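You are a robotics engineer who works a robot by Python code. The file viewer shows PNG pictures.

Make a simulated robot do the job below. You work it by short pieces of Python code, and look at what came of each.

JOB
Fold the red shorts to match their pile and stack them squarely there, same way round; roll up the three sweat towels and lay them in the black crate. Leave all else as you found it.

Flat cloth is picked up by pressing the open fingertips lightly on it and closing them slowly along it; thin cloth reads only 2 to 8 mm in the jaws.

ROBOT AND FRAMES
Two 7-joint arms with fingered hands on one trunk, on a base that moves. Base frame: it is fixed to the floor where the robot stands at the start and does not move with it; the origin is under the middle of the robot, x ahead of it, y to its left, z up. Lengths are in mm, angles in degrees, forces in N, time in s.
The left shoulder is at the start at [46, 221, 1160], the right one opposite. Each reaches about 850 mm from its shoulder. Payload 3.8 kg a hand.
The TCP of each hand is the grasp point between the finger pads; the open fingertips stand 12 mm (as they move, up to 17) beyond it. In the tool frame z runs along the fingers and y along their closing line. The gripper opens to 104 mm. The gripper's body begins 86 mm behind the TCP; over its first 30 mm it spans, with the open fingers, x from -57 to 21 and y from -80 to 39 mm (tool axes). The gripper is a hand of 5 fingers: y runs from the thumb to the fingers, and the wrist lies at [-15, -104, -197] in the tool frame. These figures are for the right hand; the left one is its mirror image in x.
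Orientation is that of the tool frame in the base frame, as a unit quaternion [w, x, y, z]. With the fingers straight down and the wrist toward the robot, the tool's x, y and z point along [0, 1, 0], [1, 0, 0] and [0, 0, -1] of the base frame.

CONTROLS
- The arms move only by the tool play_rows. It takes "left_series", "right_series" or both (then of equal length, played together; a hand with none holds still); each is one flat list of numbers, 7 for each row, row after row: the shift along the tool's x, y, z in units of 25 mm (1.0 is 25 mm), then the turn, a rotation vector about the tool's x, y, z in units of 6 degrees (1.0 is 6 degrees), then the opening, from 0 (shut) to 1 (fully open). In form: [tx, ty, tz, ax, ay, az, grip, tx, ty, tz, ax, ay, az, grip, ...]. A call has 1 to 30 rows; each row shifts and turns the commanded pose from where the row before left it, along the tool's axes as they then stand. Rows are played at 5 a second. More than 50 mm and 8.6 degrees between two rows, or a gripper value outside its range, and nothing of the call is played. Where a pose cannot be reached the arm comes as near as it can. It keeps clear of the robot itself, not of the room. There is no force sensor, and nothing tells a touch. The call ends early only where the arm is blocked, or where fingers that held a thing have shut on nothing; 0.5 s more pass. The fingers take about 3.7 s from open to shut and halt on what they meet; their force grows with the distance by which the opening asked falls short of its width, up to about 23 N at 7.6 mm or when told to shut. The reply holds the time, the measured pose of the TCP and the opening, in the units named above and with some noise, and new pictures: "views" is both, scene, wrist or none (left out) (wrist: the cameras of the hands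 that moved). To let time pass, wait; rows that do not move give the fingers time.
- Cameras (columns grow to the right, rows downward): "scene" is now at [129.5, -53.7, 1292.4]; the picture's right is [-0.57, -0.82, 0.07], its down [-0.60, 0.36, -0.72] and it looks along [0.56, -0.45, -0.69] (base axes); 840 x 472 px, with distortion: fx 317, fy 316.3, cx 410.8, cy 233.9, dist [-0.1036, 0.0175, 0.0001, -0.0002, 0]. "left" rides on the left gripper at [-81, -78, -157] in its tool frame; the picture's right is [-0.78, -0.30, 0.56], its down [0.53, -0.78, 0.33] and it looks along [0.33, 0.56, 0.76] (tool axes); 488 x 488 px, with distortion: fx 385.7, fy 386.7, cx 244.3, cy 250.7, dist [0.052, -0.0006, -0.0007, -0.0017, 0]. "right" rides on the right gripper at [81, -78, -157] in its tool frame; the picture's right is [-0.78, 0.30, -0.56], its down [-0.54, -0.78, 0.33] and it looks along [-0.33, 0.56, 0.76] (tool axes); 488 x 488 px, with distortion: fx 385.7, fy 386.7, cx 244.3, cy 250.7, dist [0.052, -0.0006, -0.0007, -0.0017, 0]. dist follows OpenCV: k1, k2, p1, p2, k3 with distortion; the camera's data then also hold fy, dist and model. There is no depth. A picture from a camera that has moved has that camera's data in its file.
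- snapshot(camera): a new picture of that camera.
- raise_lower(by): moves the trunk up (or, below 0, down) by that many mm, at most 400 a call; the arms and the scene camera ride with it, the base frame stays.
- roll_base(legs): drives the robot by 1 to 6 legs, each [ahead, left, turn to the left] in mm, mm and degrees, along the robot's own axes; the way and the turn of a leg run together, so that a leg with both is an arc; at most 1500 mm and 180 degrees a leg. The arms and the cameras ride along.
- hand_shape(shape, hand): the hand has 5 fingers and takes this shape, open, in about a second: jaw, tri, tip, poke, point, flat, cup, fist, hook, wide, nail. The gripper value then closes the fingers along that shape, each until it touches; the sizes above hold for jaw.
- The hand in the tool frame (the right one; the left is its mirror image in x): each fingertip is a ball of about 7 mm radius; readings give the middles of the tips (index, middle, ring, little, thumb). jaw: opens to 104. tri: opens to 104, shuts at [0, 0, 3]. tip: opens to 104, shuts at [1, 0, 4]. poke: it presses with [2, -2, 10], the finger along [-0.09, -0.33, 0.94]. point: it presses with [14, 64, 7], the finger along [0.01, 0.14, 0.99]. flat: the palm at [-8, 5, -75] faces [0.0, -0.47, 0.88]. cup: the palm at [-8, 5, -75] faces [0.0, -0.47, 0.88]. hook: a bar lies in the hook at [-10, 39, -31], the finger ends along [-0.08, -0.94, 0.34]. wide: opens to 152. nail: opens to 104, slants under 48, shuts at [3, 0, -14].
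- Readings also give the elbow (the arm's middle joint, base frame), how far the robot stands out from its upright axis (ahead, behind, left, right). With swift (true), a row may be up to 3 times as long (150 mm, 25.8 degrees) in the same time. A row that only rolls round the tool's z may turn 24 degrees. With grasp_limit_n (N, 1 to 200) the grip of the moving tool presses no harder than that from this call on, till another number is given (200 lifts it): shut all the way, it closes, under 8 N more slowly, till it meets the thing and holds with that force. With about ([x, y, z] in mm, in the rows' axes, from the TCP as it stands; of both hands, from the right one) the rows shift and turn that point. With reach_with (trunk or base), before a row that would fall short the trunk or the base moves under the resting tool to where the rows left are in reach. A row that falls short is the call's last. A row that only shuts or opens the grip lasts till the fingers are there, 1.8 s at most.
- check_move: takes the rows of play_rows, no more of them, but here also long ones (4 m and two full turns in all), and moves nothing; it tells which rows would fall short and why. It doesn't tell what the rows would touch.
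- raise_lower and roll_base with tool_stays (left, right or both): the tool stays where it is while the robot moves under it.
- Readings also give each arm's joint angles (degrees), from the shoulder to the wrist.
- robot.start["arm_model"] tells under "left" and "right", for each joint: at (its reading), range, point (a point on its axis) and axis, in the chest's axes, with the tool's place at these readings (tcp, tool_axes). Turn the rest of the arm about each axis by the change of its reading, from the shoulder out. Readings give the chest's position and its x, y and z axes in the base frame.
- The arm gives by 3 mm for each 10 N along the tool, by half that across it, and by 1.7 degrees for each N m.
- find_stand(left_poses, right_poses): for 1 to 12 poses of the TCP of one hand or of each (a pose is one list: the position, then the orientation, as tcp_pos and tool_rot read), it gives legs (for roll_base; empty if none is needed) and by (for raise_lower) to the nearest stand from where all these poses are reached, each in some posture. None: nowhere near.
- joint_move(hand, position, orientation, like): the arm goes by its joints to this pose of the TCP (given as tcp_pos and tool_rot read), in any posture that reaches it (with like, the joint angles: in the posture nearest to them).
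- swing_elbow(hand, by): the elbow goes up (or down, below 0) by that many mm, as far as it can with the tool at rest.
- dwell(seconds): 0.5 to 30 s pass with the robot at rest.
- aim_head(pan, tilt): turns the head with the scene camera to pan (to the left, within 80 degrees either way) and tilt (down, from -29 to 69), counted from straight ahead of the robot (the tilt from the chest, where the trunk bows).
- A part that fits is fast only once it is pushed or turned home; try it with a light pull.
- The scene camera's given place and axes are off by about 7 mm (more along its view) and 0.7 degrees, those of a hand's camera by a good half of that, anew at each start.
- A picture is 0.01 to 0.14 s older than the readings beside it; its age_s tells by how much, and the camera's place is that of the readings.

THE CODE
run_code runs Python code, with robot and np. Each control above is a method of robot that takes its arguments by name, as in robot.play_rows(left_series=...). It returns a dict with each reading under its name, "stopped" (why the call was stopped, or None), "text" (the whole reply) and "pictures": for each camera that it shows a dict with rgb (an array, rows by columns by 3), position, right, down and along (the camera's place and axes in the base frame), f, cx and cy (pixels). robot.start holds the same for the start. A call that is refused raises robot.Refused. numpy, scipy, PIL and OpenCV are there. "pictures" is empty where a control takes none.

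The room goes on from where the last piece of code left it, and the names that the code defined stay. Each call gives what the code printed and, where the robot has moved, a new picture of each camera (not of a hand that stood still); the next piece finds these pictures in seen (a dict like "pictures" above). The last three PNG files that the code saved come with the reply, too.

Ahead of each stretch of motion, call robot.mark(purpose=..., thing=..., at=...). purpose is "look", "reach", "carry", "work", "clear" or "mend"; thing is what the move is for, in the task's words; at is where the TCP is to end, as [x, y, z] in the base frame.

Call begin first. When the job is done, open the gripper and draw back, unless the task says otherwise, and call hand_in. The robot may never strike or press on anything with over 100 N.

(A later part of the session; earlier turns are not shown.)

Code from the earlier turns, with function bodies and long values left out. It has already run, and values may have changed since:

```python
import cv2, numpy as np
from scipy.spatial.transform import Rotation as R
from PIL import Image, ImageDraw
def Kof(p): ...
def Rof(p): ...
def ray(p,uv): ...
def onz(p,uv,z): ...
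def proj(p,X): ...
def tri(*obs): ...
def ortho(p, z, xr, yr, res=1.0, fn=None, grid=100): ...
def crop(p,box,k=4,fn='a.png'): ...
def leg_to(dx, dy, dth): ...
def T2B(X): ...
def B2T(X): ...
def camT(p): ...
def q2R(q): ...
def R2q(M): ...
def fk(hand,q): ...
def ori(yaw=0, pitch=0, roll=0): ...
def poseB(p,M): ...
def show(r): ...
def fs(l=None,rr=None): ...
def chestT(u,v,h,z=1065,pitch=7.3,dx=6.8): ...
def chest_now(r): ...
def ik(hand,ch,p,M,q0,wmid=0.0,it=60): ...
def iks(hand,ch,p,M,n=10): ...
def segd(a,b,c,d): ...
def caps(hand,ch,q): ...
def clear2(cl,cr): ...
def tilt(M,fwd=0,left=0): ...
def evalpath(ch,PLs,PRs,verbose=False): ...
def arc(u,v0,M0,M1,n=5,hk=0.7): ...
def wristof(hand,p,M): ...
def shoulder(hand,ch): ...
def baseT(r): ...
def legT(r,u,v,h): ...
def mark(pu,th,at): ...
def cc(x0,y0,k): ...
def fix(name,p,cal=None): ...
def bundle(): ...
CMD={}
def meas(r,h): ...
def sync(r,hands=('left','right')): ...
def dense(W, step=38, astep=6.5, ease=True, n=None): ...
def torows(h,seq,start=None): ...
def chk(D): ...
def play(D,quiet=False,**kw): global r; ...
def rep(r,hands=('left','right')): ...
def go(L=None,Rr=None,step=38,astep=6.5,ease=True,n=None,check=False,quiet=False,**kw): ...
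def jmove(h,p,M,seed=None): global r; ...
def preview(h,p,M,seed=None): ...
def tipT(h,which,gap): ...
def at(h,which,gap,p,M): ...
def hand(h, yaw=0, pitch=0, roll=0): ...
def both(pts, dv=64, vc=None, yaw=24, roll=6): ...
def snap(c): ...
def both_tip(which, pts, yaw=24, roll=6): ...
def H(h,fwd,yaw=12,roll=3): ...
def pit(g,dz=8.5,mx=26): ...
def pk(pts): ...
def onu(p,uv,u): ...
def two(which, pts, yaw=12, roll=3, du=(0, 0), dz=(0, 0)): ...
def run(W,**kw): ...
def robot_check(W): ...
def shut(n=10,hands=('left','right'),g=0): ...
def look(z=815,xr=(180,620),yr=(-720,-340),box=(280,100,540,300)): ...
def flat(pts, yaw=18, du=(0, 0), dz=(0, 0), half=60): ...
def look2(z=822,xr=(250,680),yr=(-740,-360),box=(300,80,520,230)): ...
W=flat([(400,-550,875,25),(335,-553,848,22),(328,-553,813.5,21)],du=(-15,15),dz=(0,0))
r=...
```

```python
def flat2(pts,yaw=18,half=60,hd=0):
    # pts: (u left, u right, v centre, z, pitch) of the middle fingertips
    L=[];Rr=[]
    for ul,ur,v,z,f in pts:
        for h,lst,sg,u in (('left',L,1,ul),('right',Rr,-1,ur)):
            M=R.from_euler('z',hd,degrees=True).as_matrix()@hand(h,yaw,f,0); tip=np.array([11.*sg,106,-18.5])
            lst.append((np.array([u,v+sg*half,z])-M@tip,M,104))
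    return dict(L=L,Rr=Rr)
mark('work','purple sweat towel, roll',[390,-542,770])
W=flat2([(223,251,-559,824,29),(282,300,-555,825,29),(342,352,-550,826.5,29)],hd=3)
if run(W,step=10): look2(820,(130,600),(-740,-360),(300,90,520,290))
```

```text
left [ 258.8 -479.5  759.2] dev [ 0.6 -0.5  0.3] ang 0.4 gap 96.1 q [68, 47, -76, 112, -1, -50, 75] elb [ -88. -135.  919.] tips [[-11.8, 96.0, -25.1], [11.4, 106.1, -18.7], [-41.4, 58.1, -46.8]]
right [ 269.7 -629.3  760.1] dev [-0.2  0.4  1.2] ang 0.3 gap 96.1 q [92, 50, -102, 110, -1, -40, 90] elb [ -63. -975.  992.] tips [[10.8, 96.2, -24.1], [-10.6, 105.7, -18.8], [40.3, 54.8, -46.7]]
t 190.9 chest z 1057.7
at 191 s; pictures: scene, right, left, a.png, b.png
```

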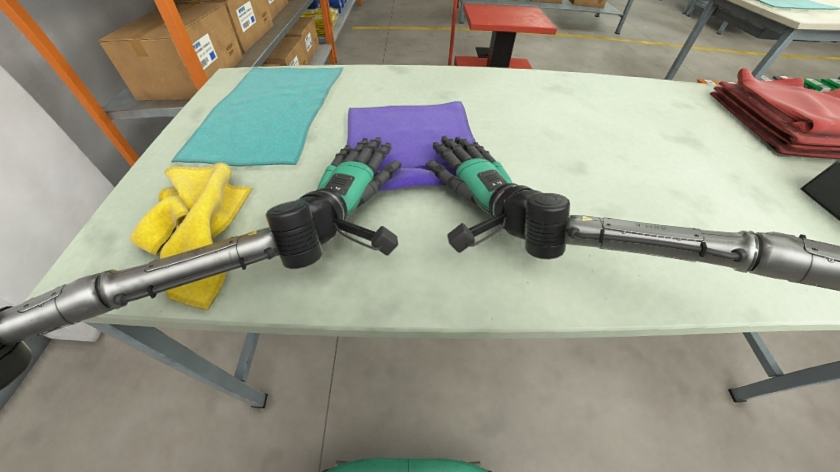

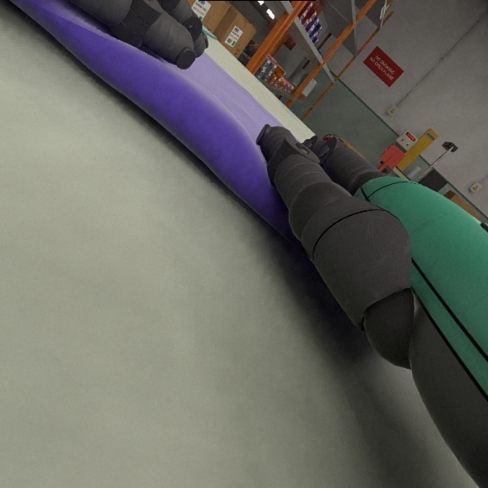

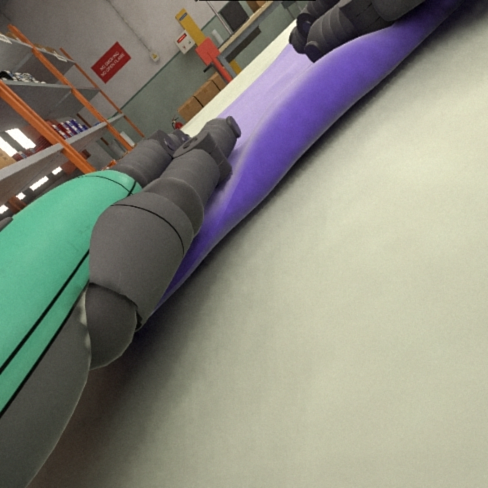

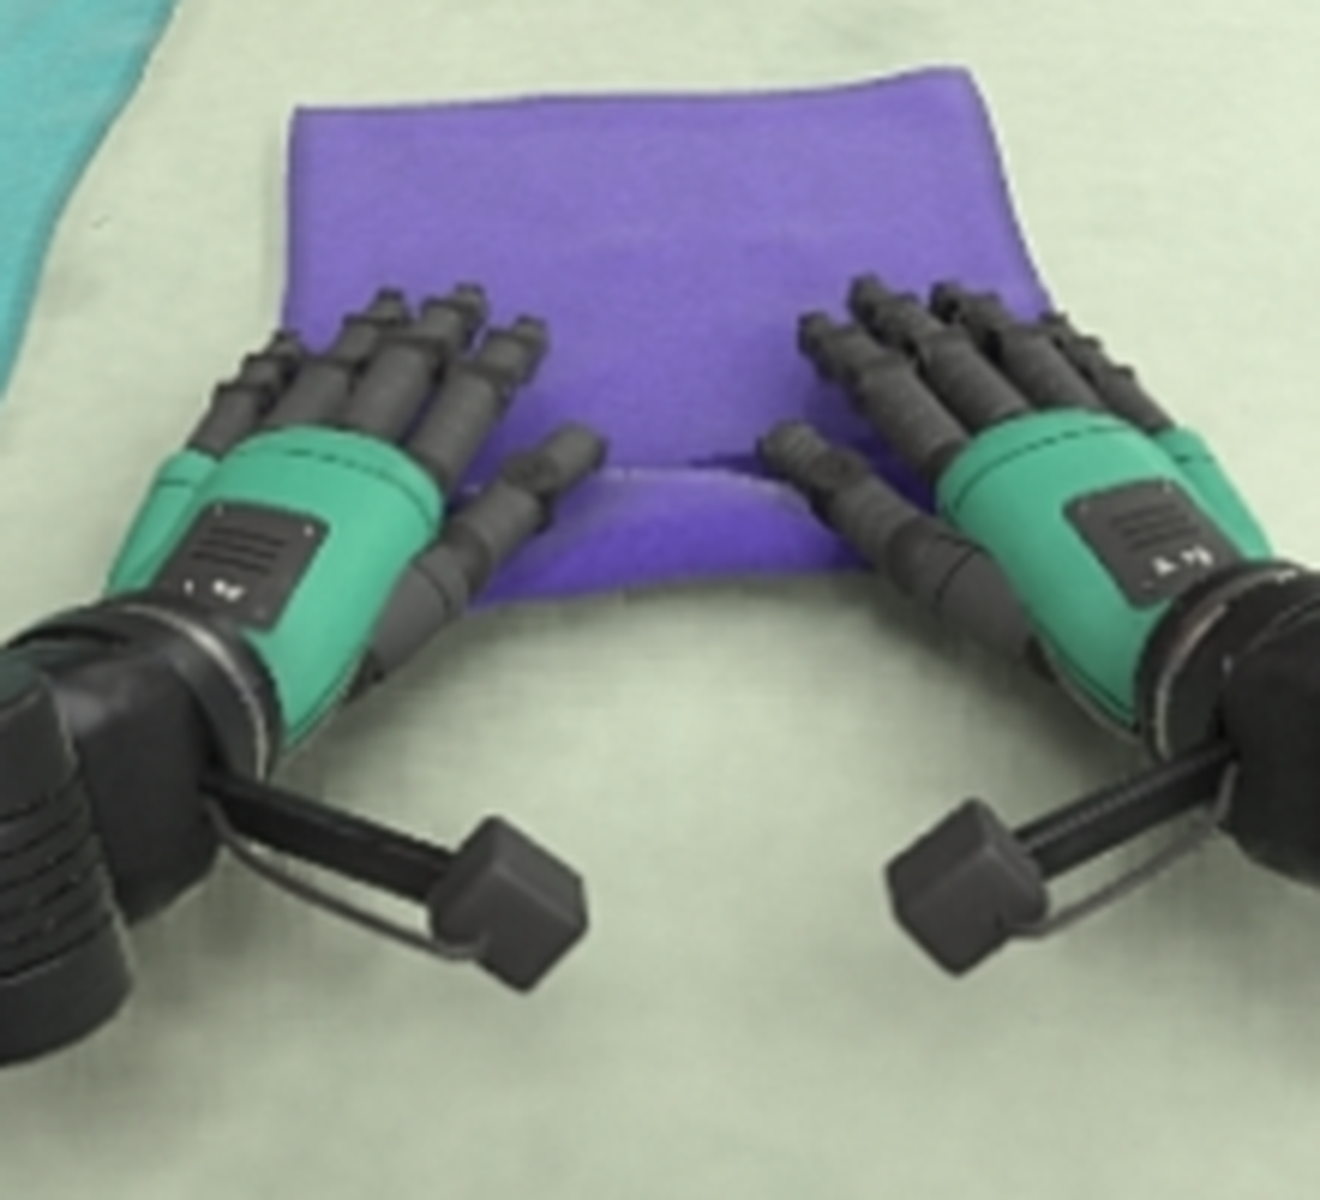

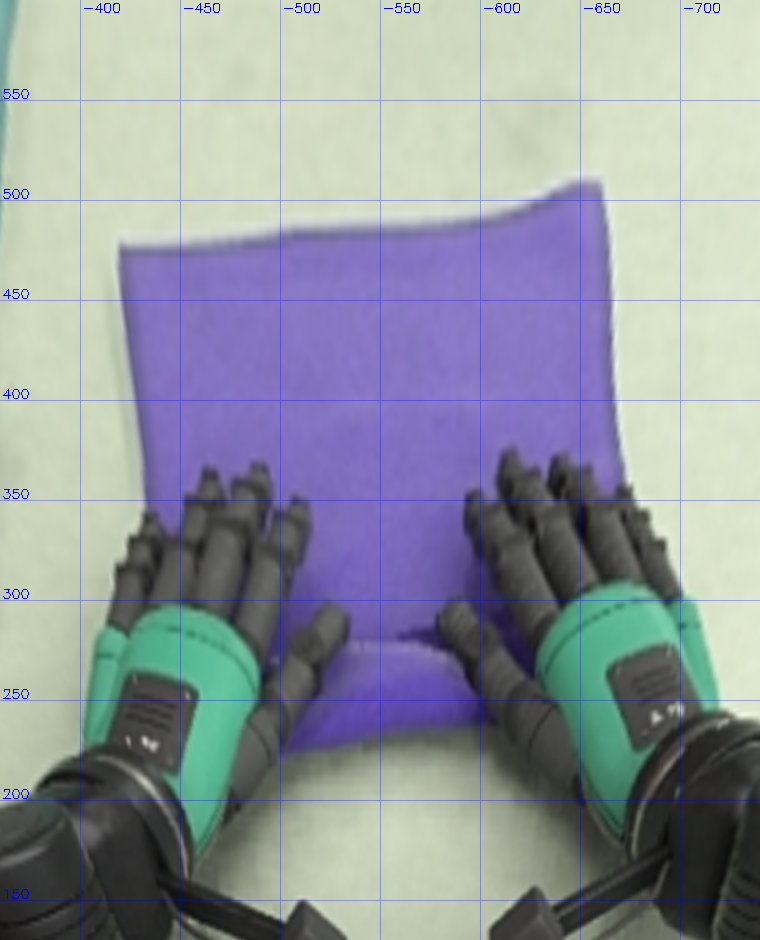

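```python
W=flat2([(378,386,-547,830,29),(415,420,-544,835,29),(452,456,-541,838,29)],hd=3)
if run(W,step=12,quiet=True):
    W=flat2([(452,456,-541,862,28),(400,400,-544,882,27),(345,345,-548,872,28)],hd=3)
    run(dict(Rr=W['Rr']),step=26); look2(822,(130,600),(-740,-360),(300,90,520,290))
```

```text
right [ 261.9 -628.1  807. ] dev [0.1 0.  1.1] ang 0.4 gap 96.1 q [101, 51, -105, 115, 9, -43, 86] elb [ -64. -982. 1025.] tips [[10.8, 96.2, -24.1], [-10.6, 105.7, -18.8], [40.0, 56.7, -46.6]]
t 195.4 chest z 1058.0
at 195 s; pictures: scene, right, left, a.png, b.png
```

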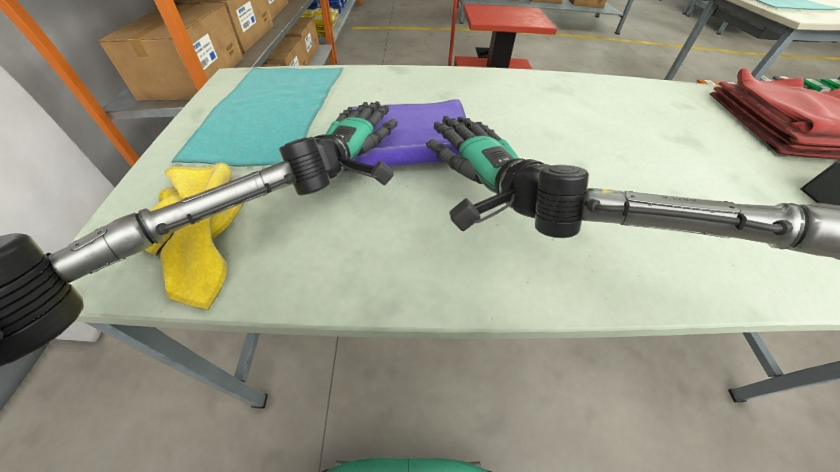

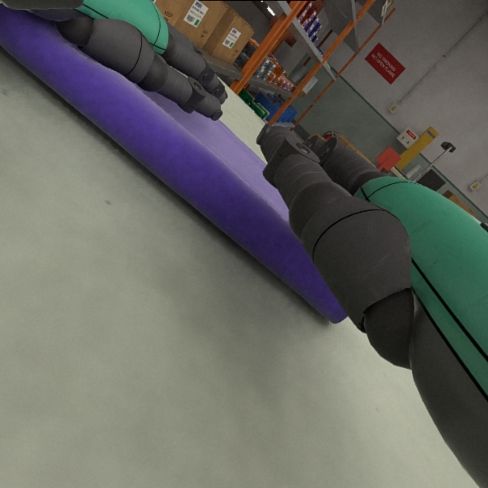

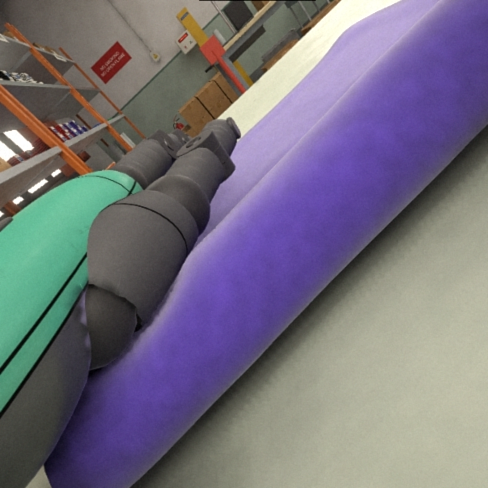

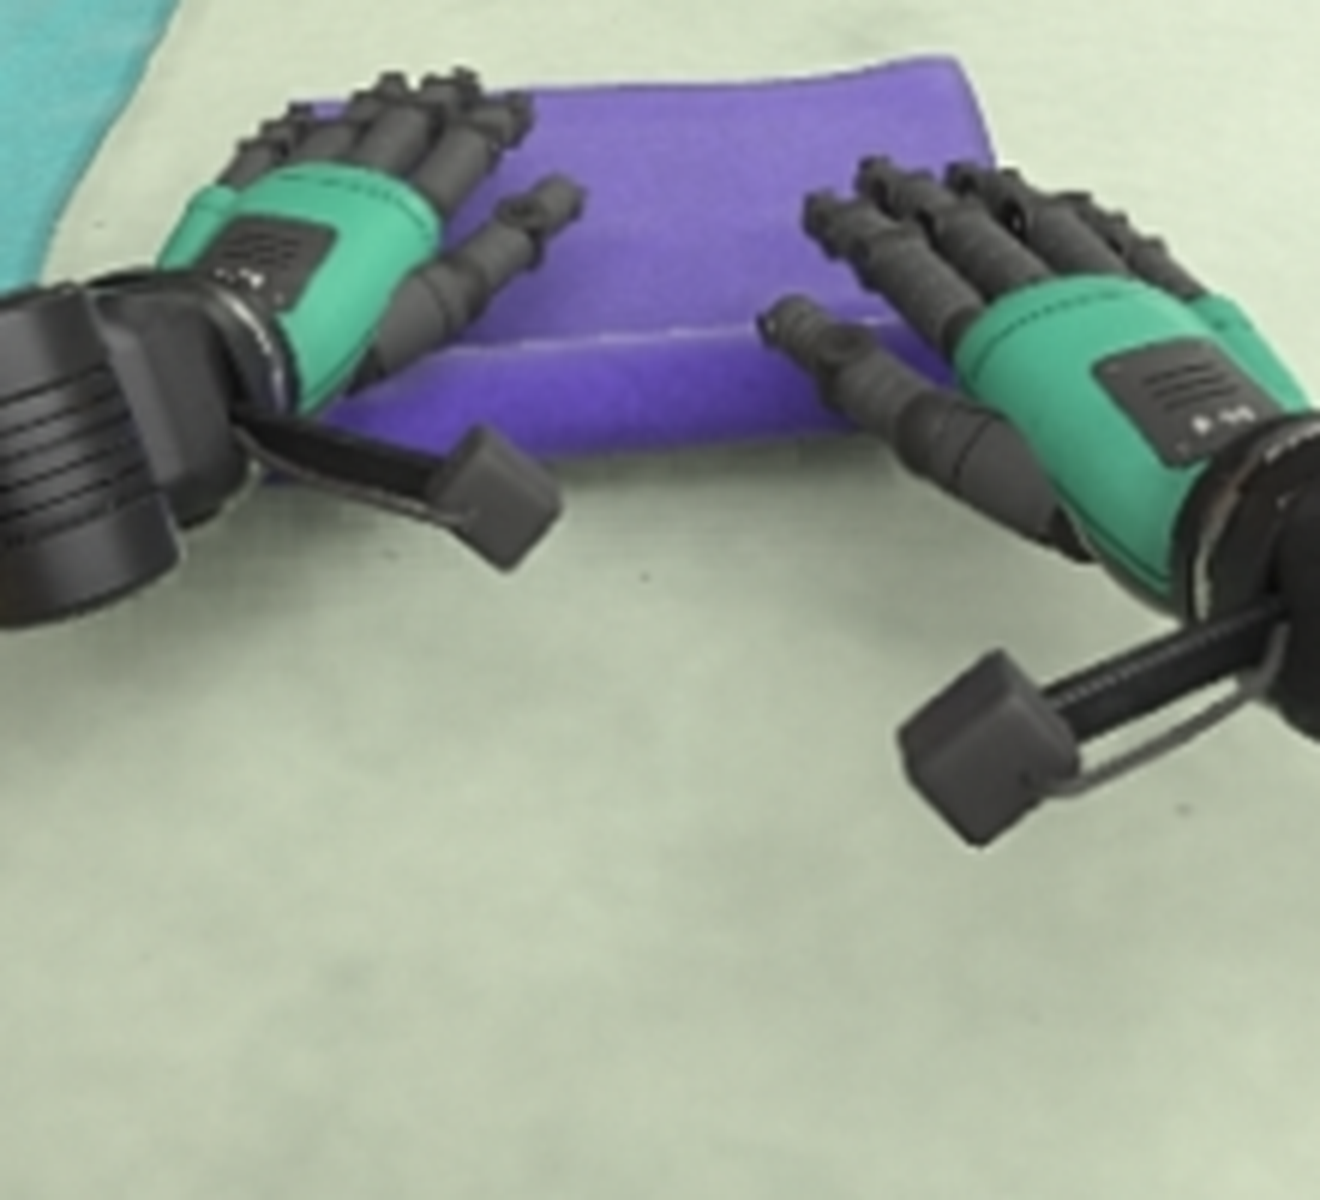

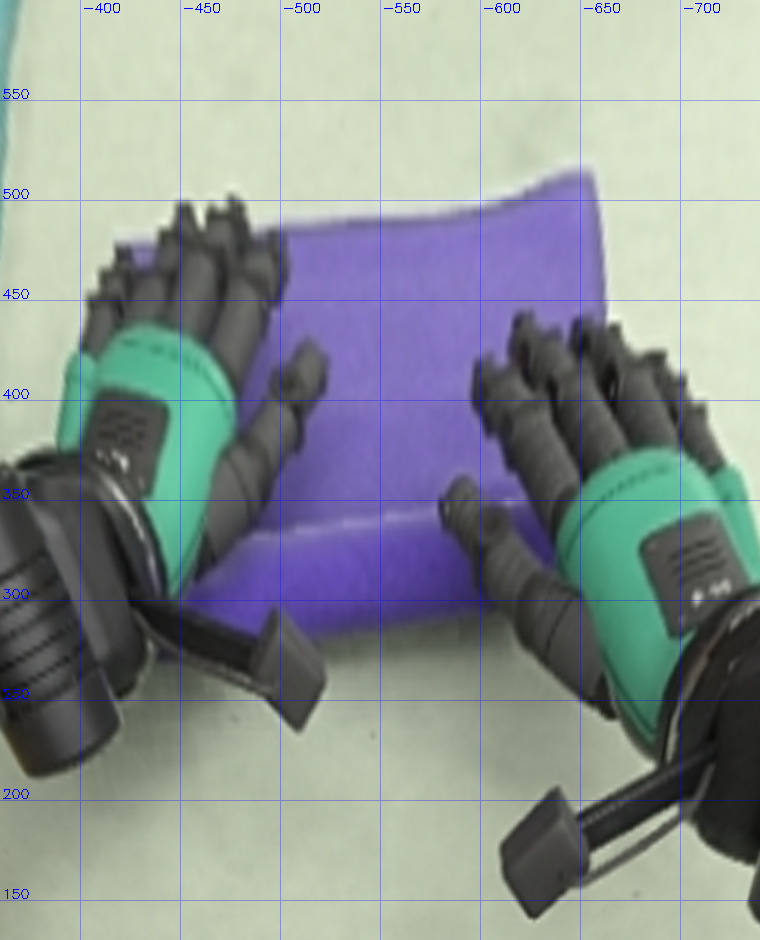

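```python
def ride(du,dv=0,dh=None):
    global r
    u0,v0,h0=baseT(r); old={h:(CMD[h][0]-meas(r,h)[0]) for h in CMD}
    r=robot.roll_base(legs=[legT(r,u0+du,v0+dv,h0 if dh is None else dh)]); sync(r)
    print('base',np.round(baseT(r),1),r['stopped'])
W=flat2([(329,347,-549,852,29),(329,346,-549,832.5,29)],hd=3)
run(dict(Rr=W['Rr']),step=18,quiet=True)
W=flat2([(452,0,-541,863,28),(395,0,-545,882,27),(335,0,-549,866,28),(325,0,-549,832.5,29)],hd=3)
run(dict(L=W['L']),step=26,quiet=True)
ride(122,9)
for h in CMD: print(h,CMD[h][0]+CMD[h][1]@np.array([11. if h=='left' else -11,106,-18.5]))
look2(824,(200,670),(-740,-360),(300,90,520,290))
```

```text
base [-228.7 -542.6    0.2] None
left [ 445.1 -477.9  833.4]
right [ 465.7 -598.   834.1]
at 204 s; pictures: scene, right, left, a.png, b.png
```

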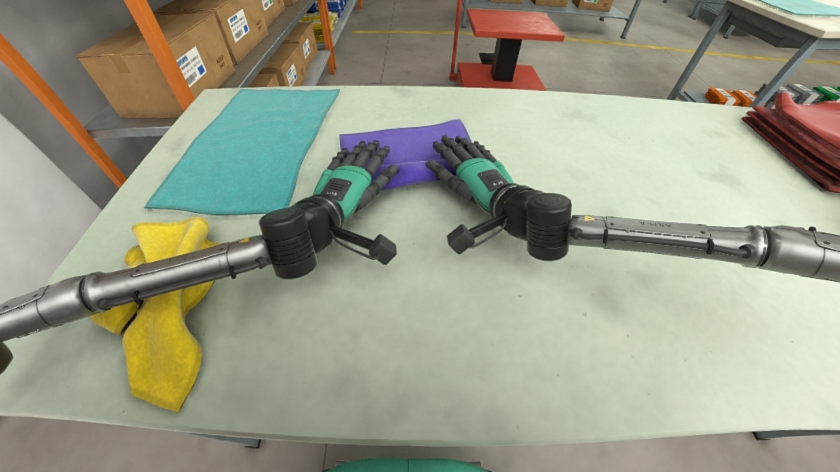

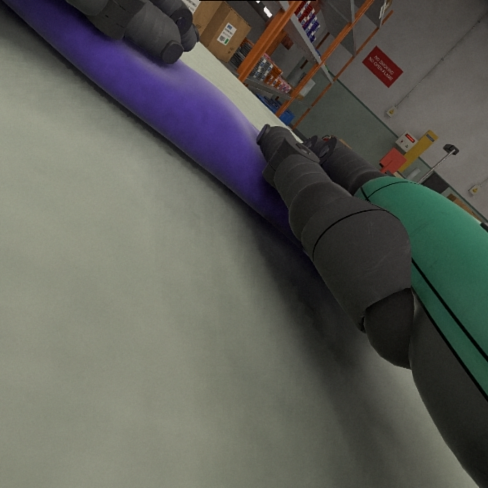

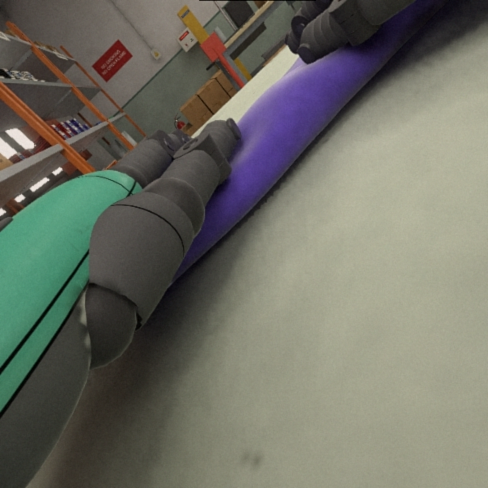

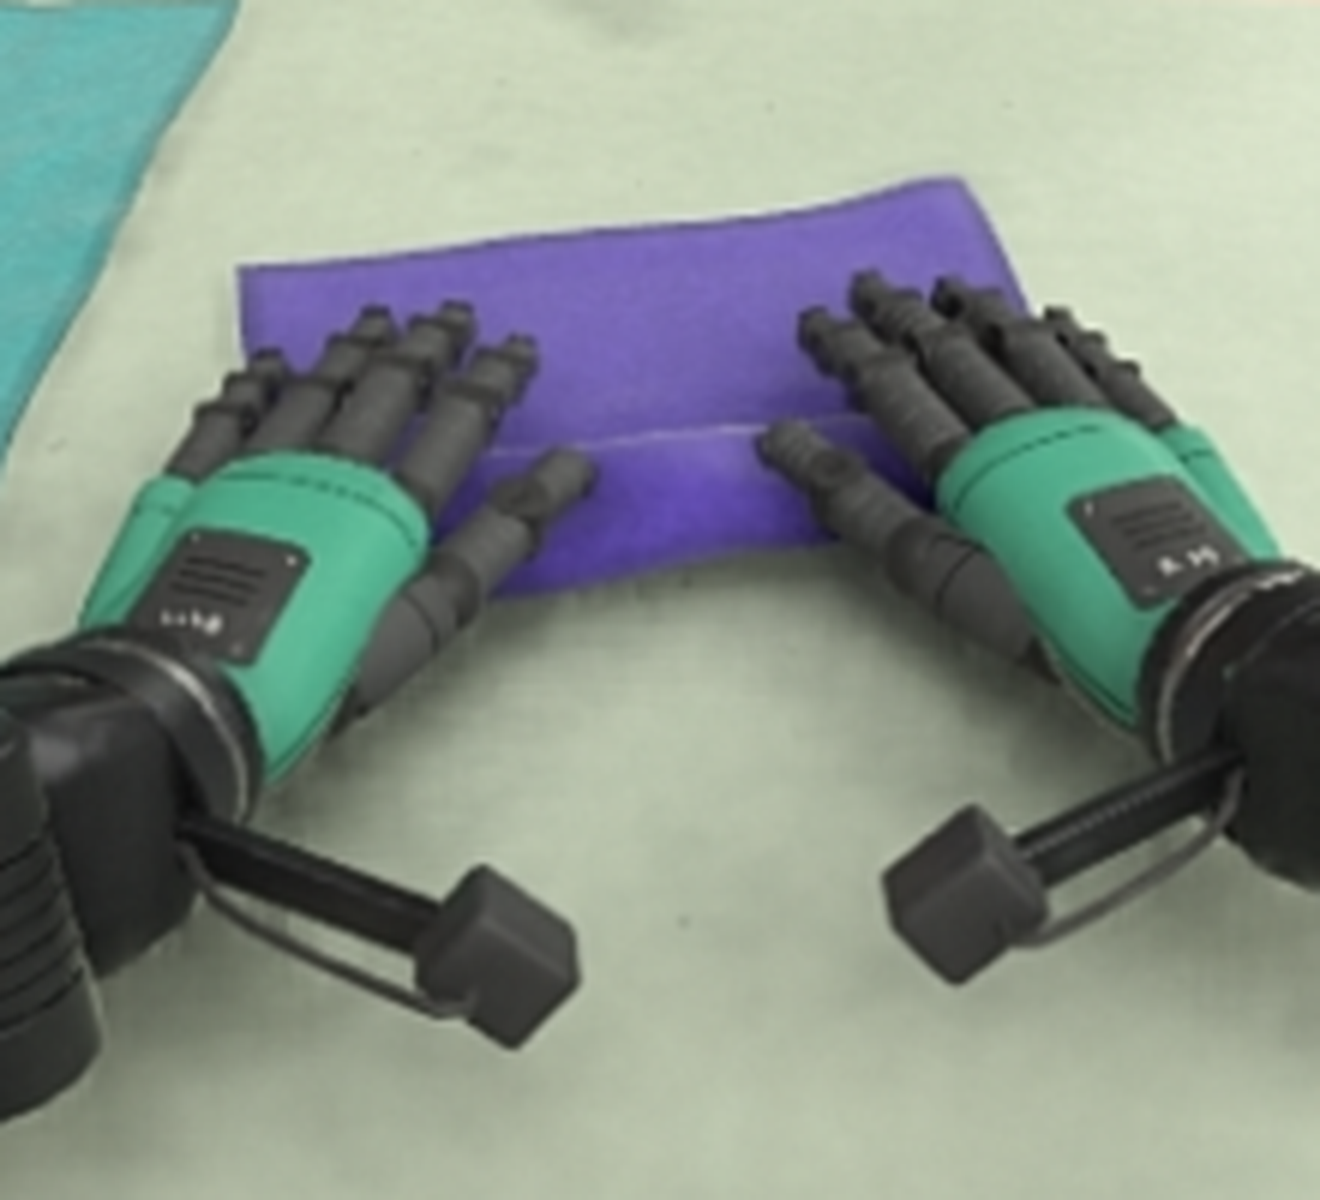

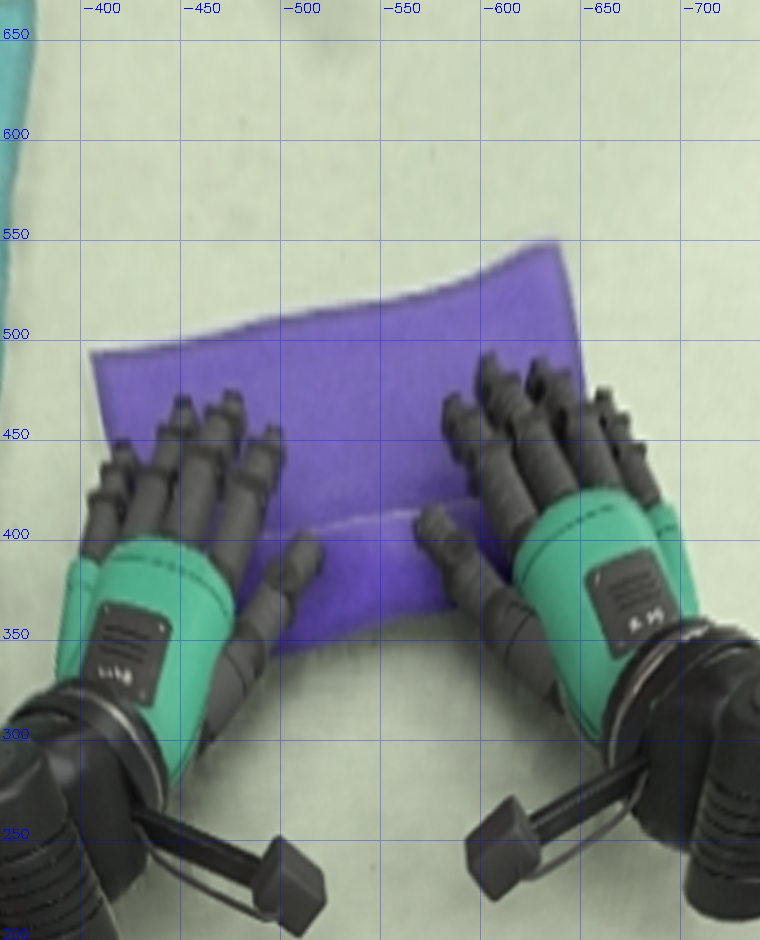

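```python
def flat2(pts,yaw=18,half=60,hd=0,roll=4):
    L=[];Rr=[]
    for ul,ur,v,z,f in pts:
        for h,lst,sg,u in (('left',L,1,ul),('right',Rr,-1,ur)):
            M=R.from_euler('z',hd-sg*yaw,degrees=True).as_matrix()@R.from_euler('x',-sg*roll,degrees=True).as_matrix()@ori(0,f); tip=np.array([11.*sg,106,-18.5])
            lst.append((np.array([u,v+sg*half,z])-M@tip,M,104))
    return dict(L=L,Rr=Rr)
W=flat2([(465,484,-535,839,29),(520,538,-526,843,29),(572,590,-518,845,29)],hd=7)
if run(W,step=12,quiet=True):
    W=flat2([(0,590,-518,870,28),(0,535,-526,890,27),(0,485,-532,880,28)],hd=7)
    run(dict(Rr=W['Rr']),step=26); look2(825,(200,670),(-740,-360),(300,70,520,250))
```

```text
right [ 401.8 -613.2  814.8] dev [ 0.3  0.5 -0. ] ang 0.3 gap 96.1 q [109, 50, -112, 109, 13, -31, 90] elb [  64. -966. 1048.] tips [[10.8, 96.2, -24.1], [-10.6, 105.7, -18.8], [41.3, 57.7, -46.6]]
t 208.8 chest z 1057.0
at 209 s; pictures: scene, right, left, a.png, b.png
```

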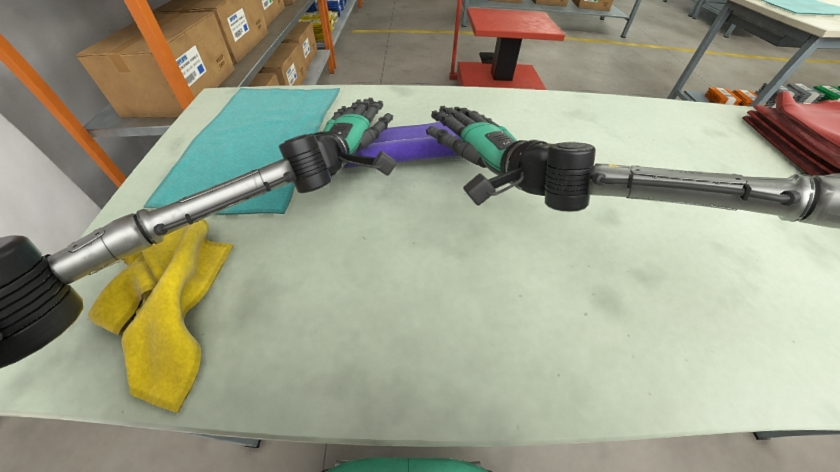

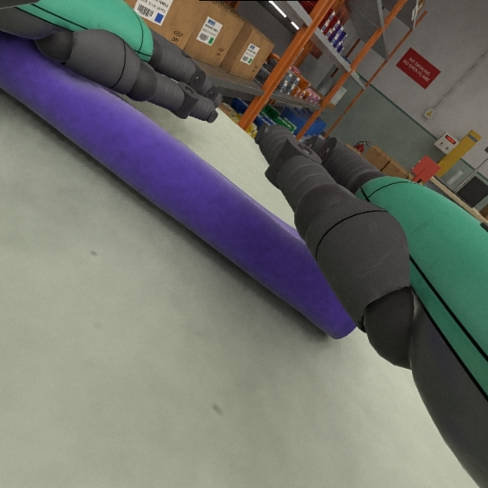

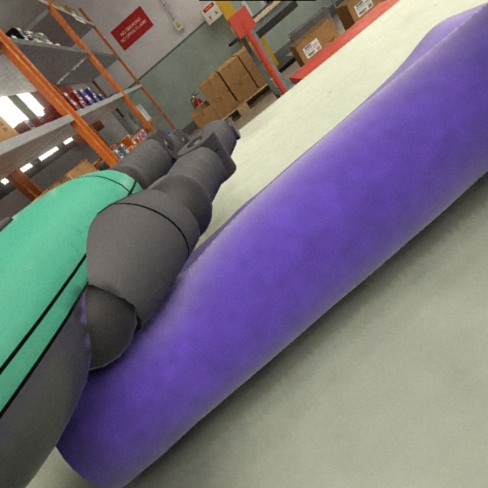

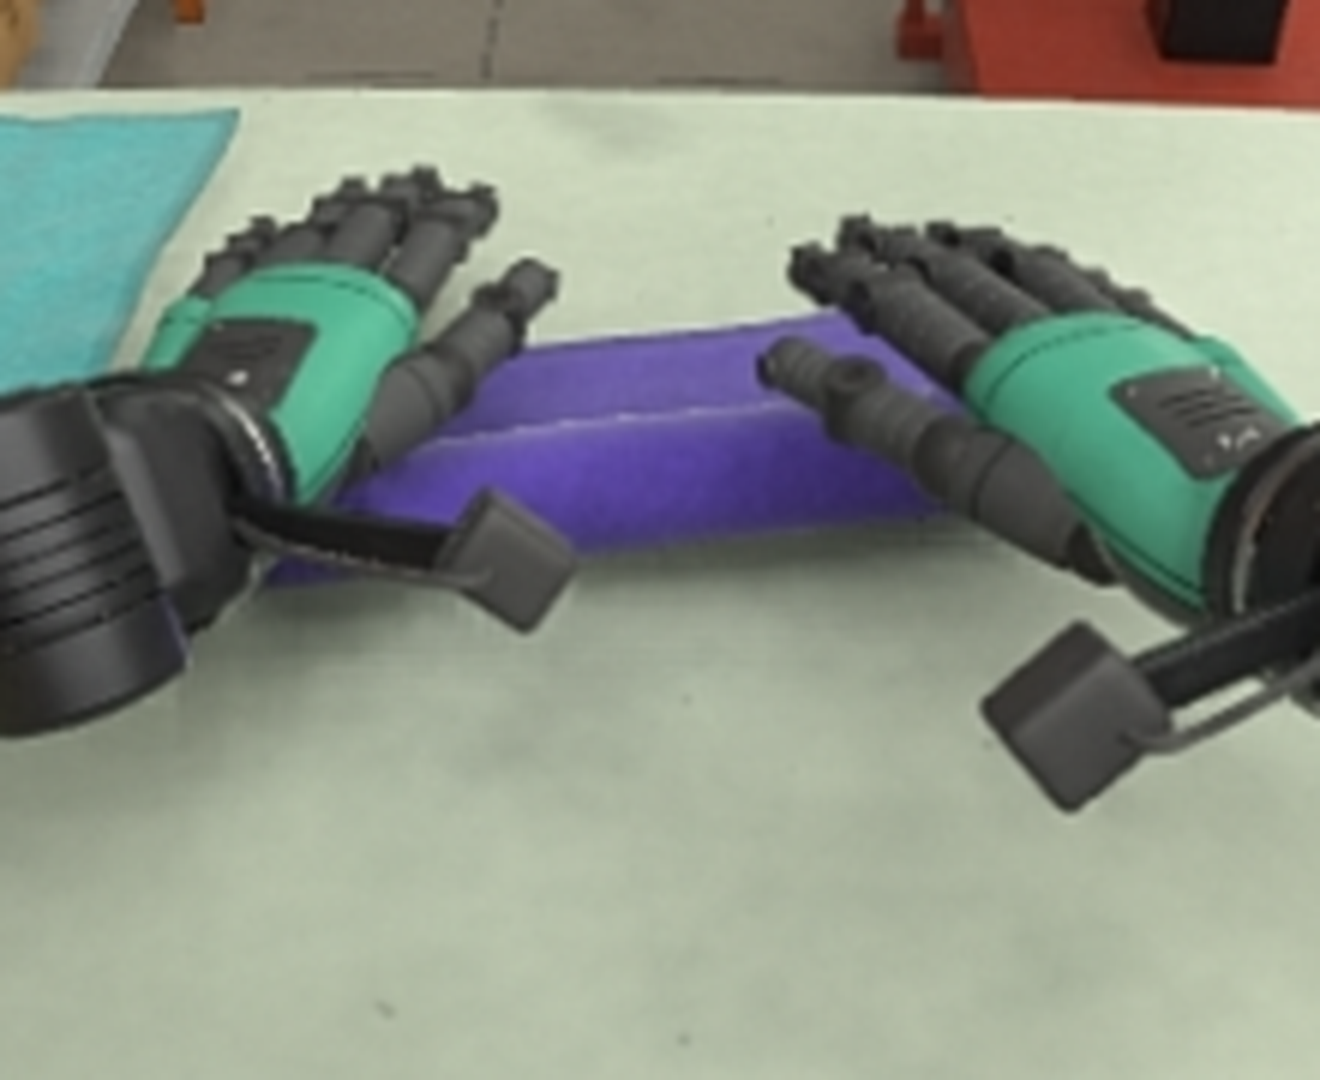

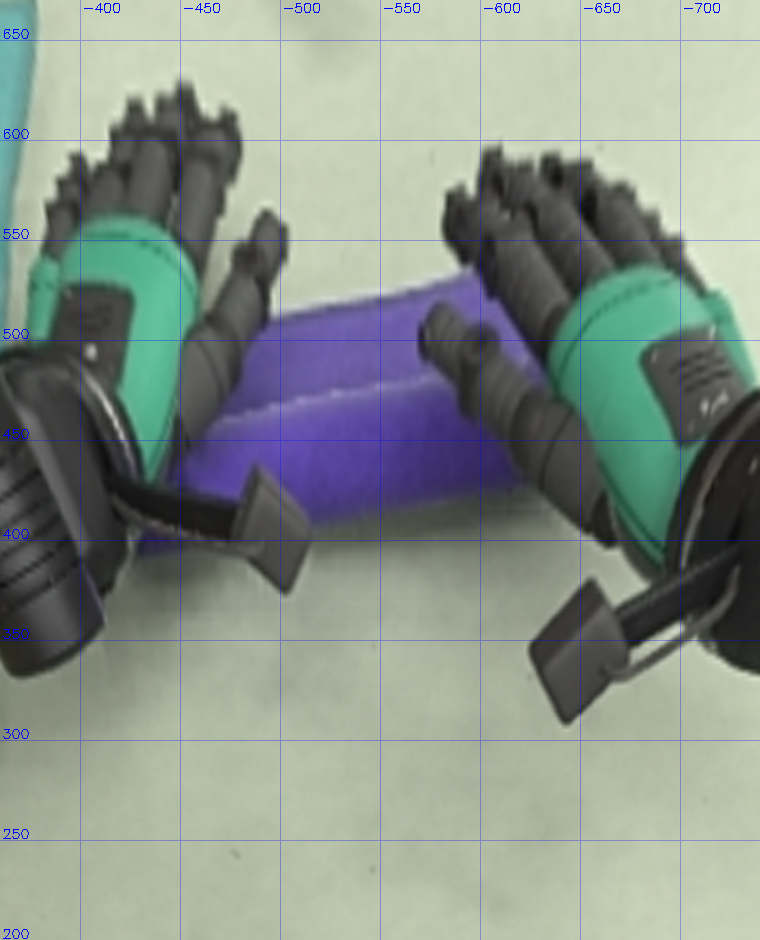

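```python
W=flat2([(0,479,-529,858,29),(0,477,-529,836,29)],hd=8)
run(dict(Rr=W['Rr']),step=18,quiet=True)
W=flat2([(572,0,-518,871,28),(520,0,-524,890,27),(465,0,-529,872,28),(455,0,-529,836,29)],hd=8)
run(dict(L=W['L']),step=26,quiet=True)
W=flat2([(500,521,-522,837,29),(545,566,-515,842,29),(600,621,-506,846,29),(640,661,-500,848,29)],hd=8)
if run(W,step=13): look2(826,(300,720),(-720,-340),(300,70,520,220))
```

```text
left [ 555.  -440.2  781.5] dev [0.2 0.7 0.1] ang 0.1 gap 96.1 q [83, 29, -80, 69, 18, -31, 66] elb [ 106. -201.  952.] tips [[-11.8, 96.0, -25.1], [11.4, 106.1, -18.7], [-39.7, 56.0, -46.3]]
right [ 579.2 -582.1  781.6] dev [0.3 0.5 0.2] ang 0.4 gap 0.0 q [104, 14, -122, 48, 21, -1, 95] elb [ 143. -811. 1026.] tips [[11.4, 95.4, -24.2], [-10.6, 105.7, -18.8], [41.3, 57.7, -46.6]]
t 216.2 chest z 1057.4
at 217 s; pictures: scene, right, left, a.png, b.png
```

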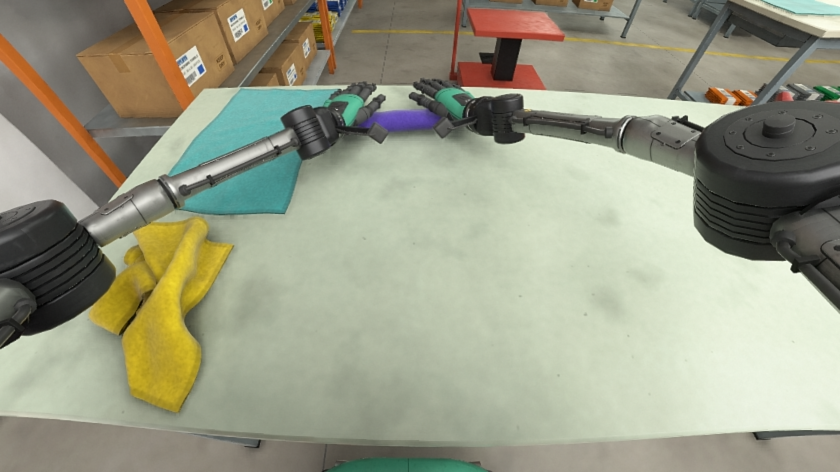

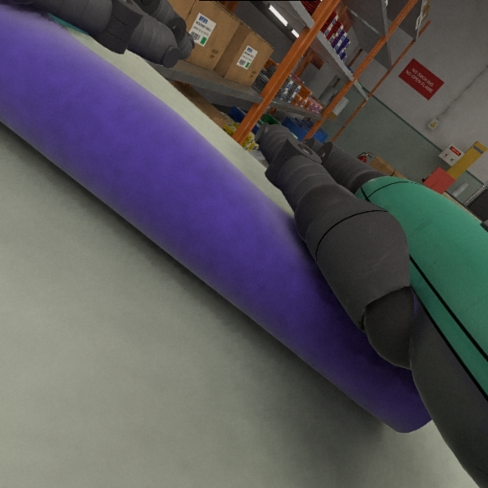

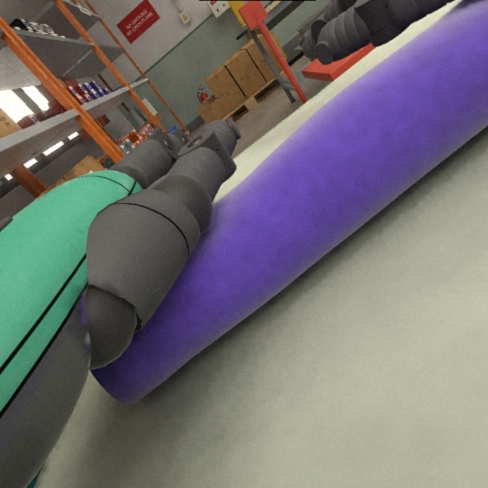

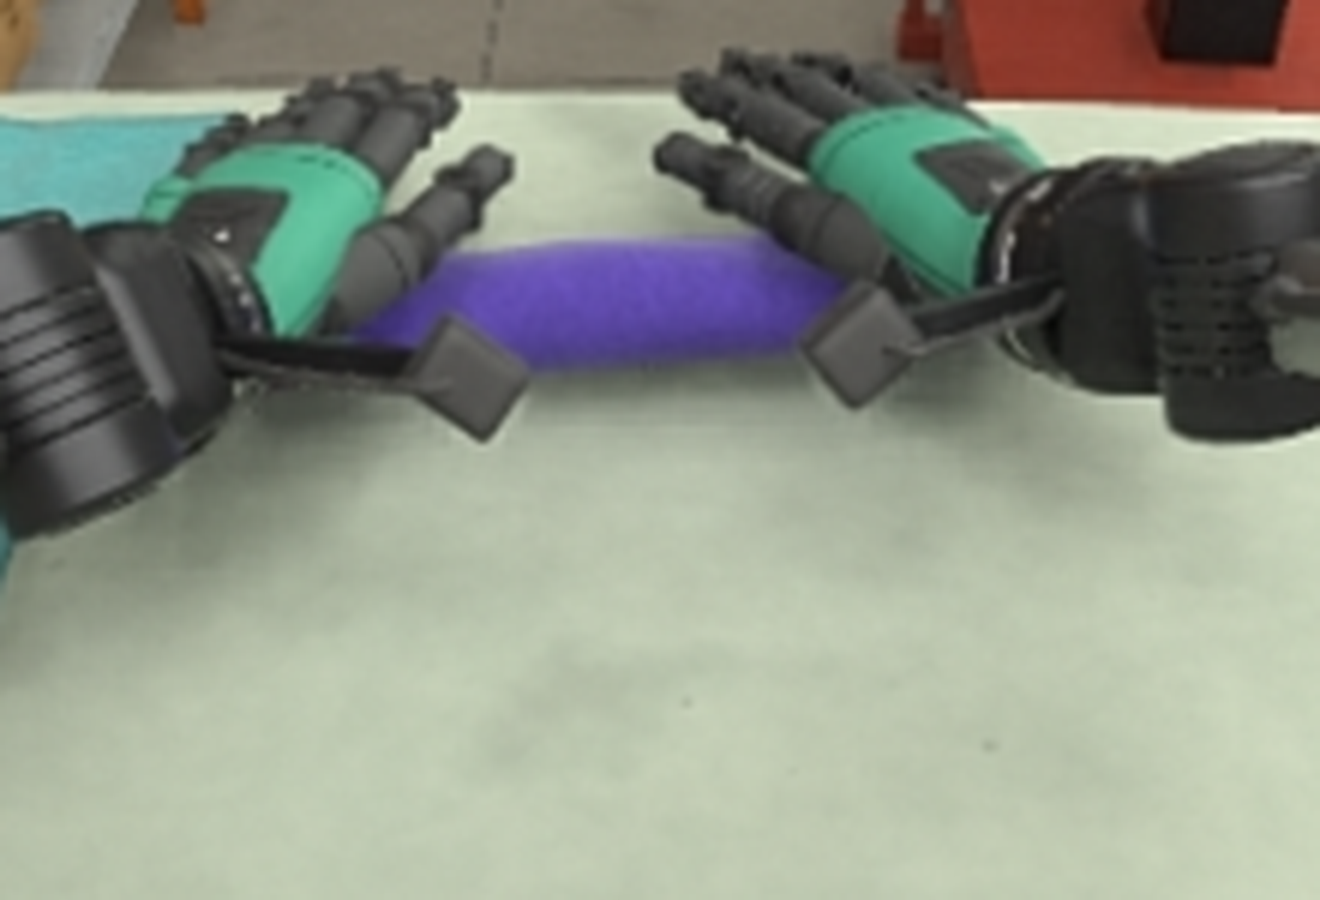

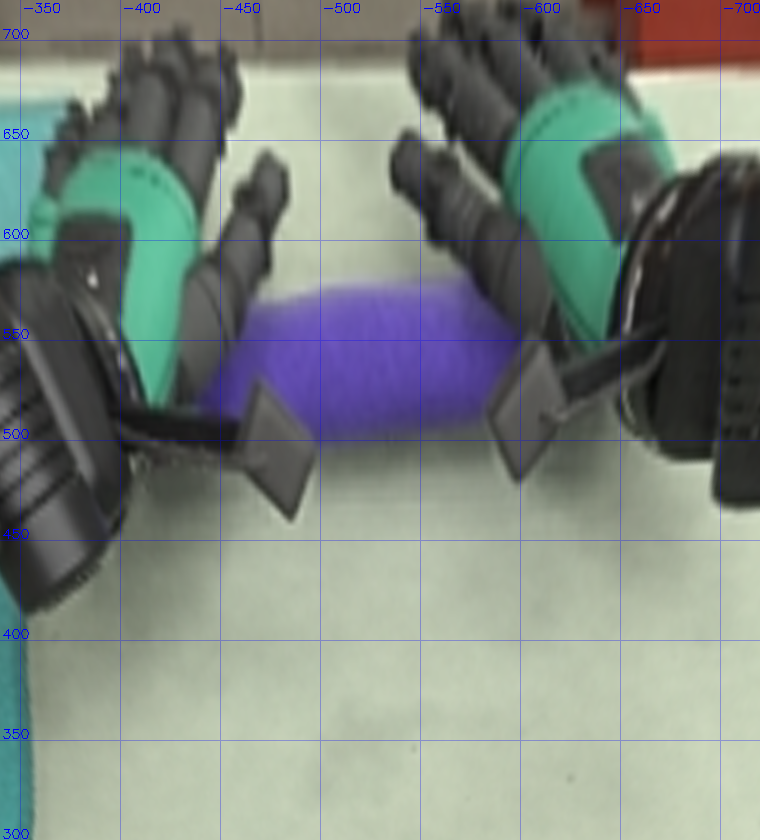

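```python
S_=snap('scene'); Image.fromarray(S_['rgb']).resize((1680,944),Image.LANCZOS).save('a.png')
Image.fromarray(np.hstack([snap('left')['rgb'],snap('right')['rgb']])).resize((1952,976),Image.LANCZOS).save('b.png')
ortho(fix('scene',S_),822,(350,720),(-720,-340),0.5,'c.png',50)
```

```text
at 220 s; pictures: a.png, b.png, c.png
```

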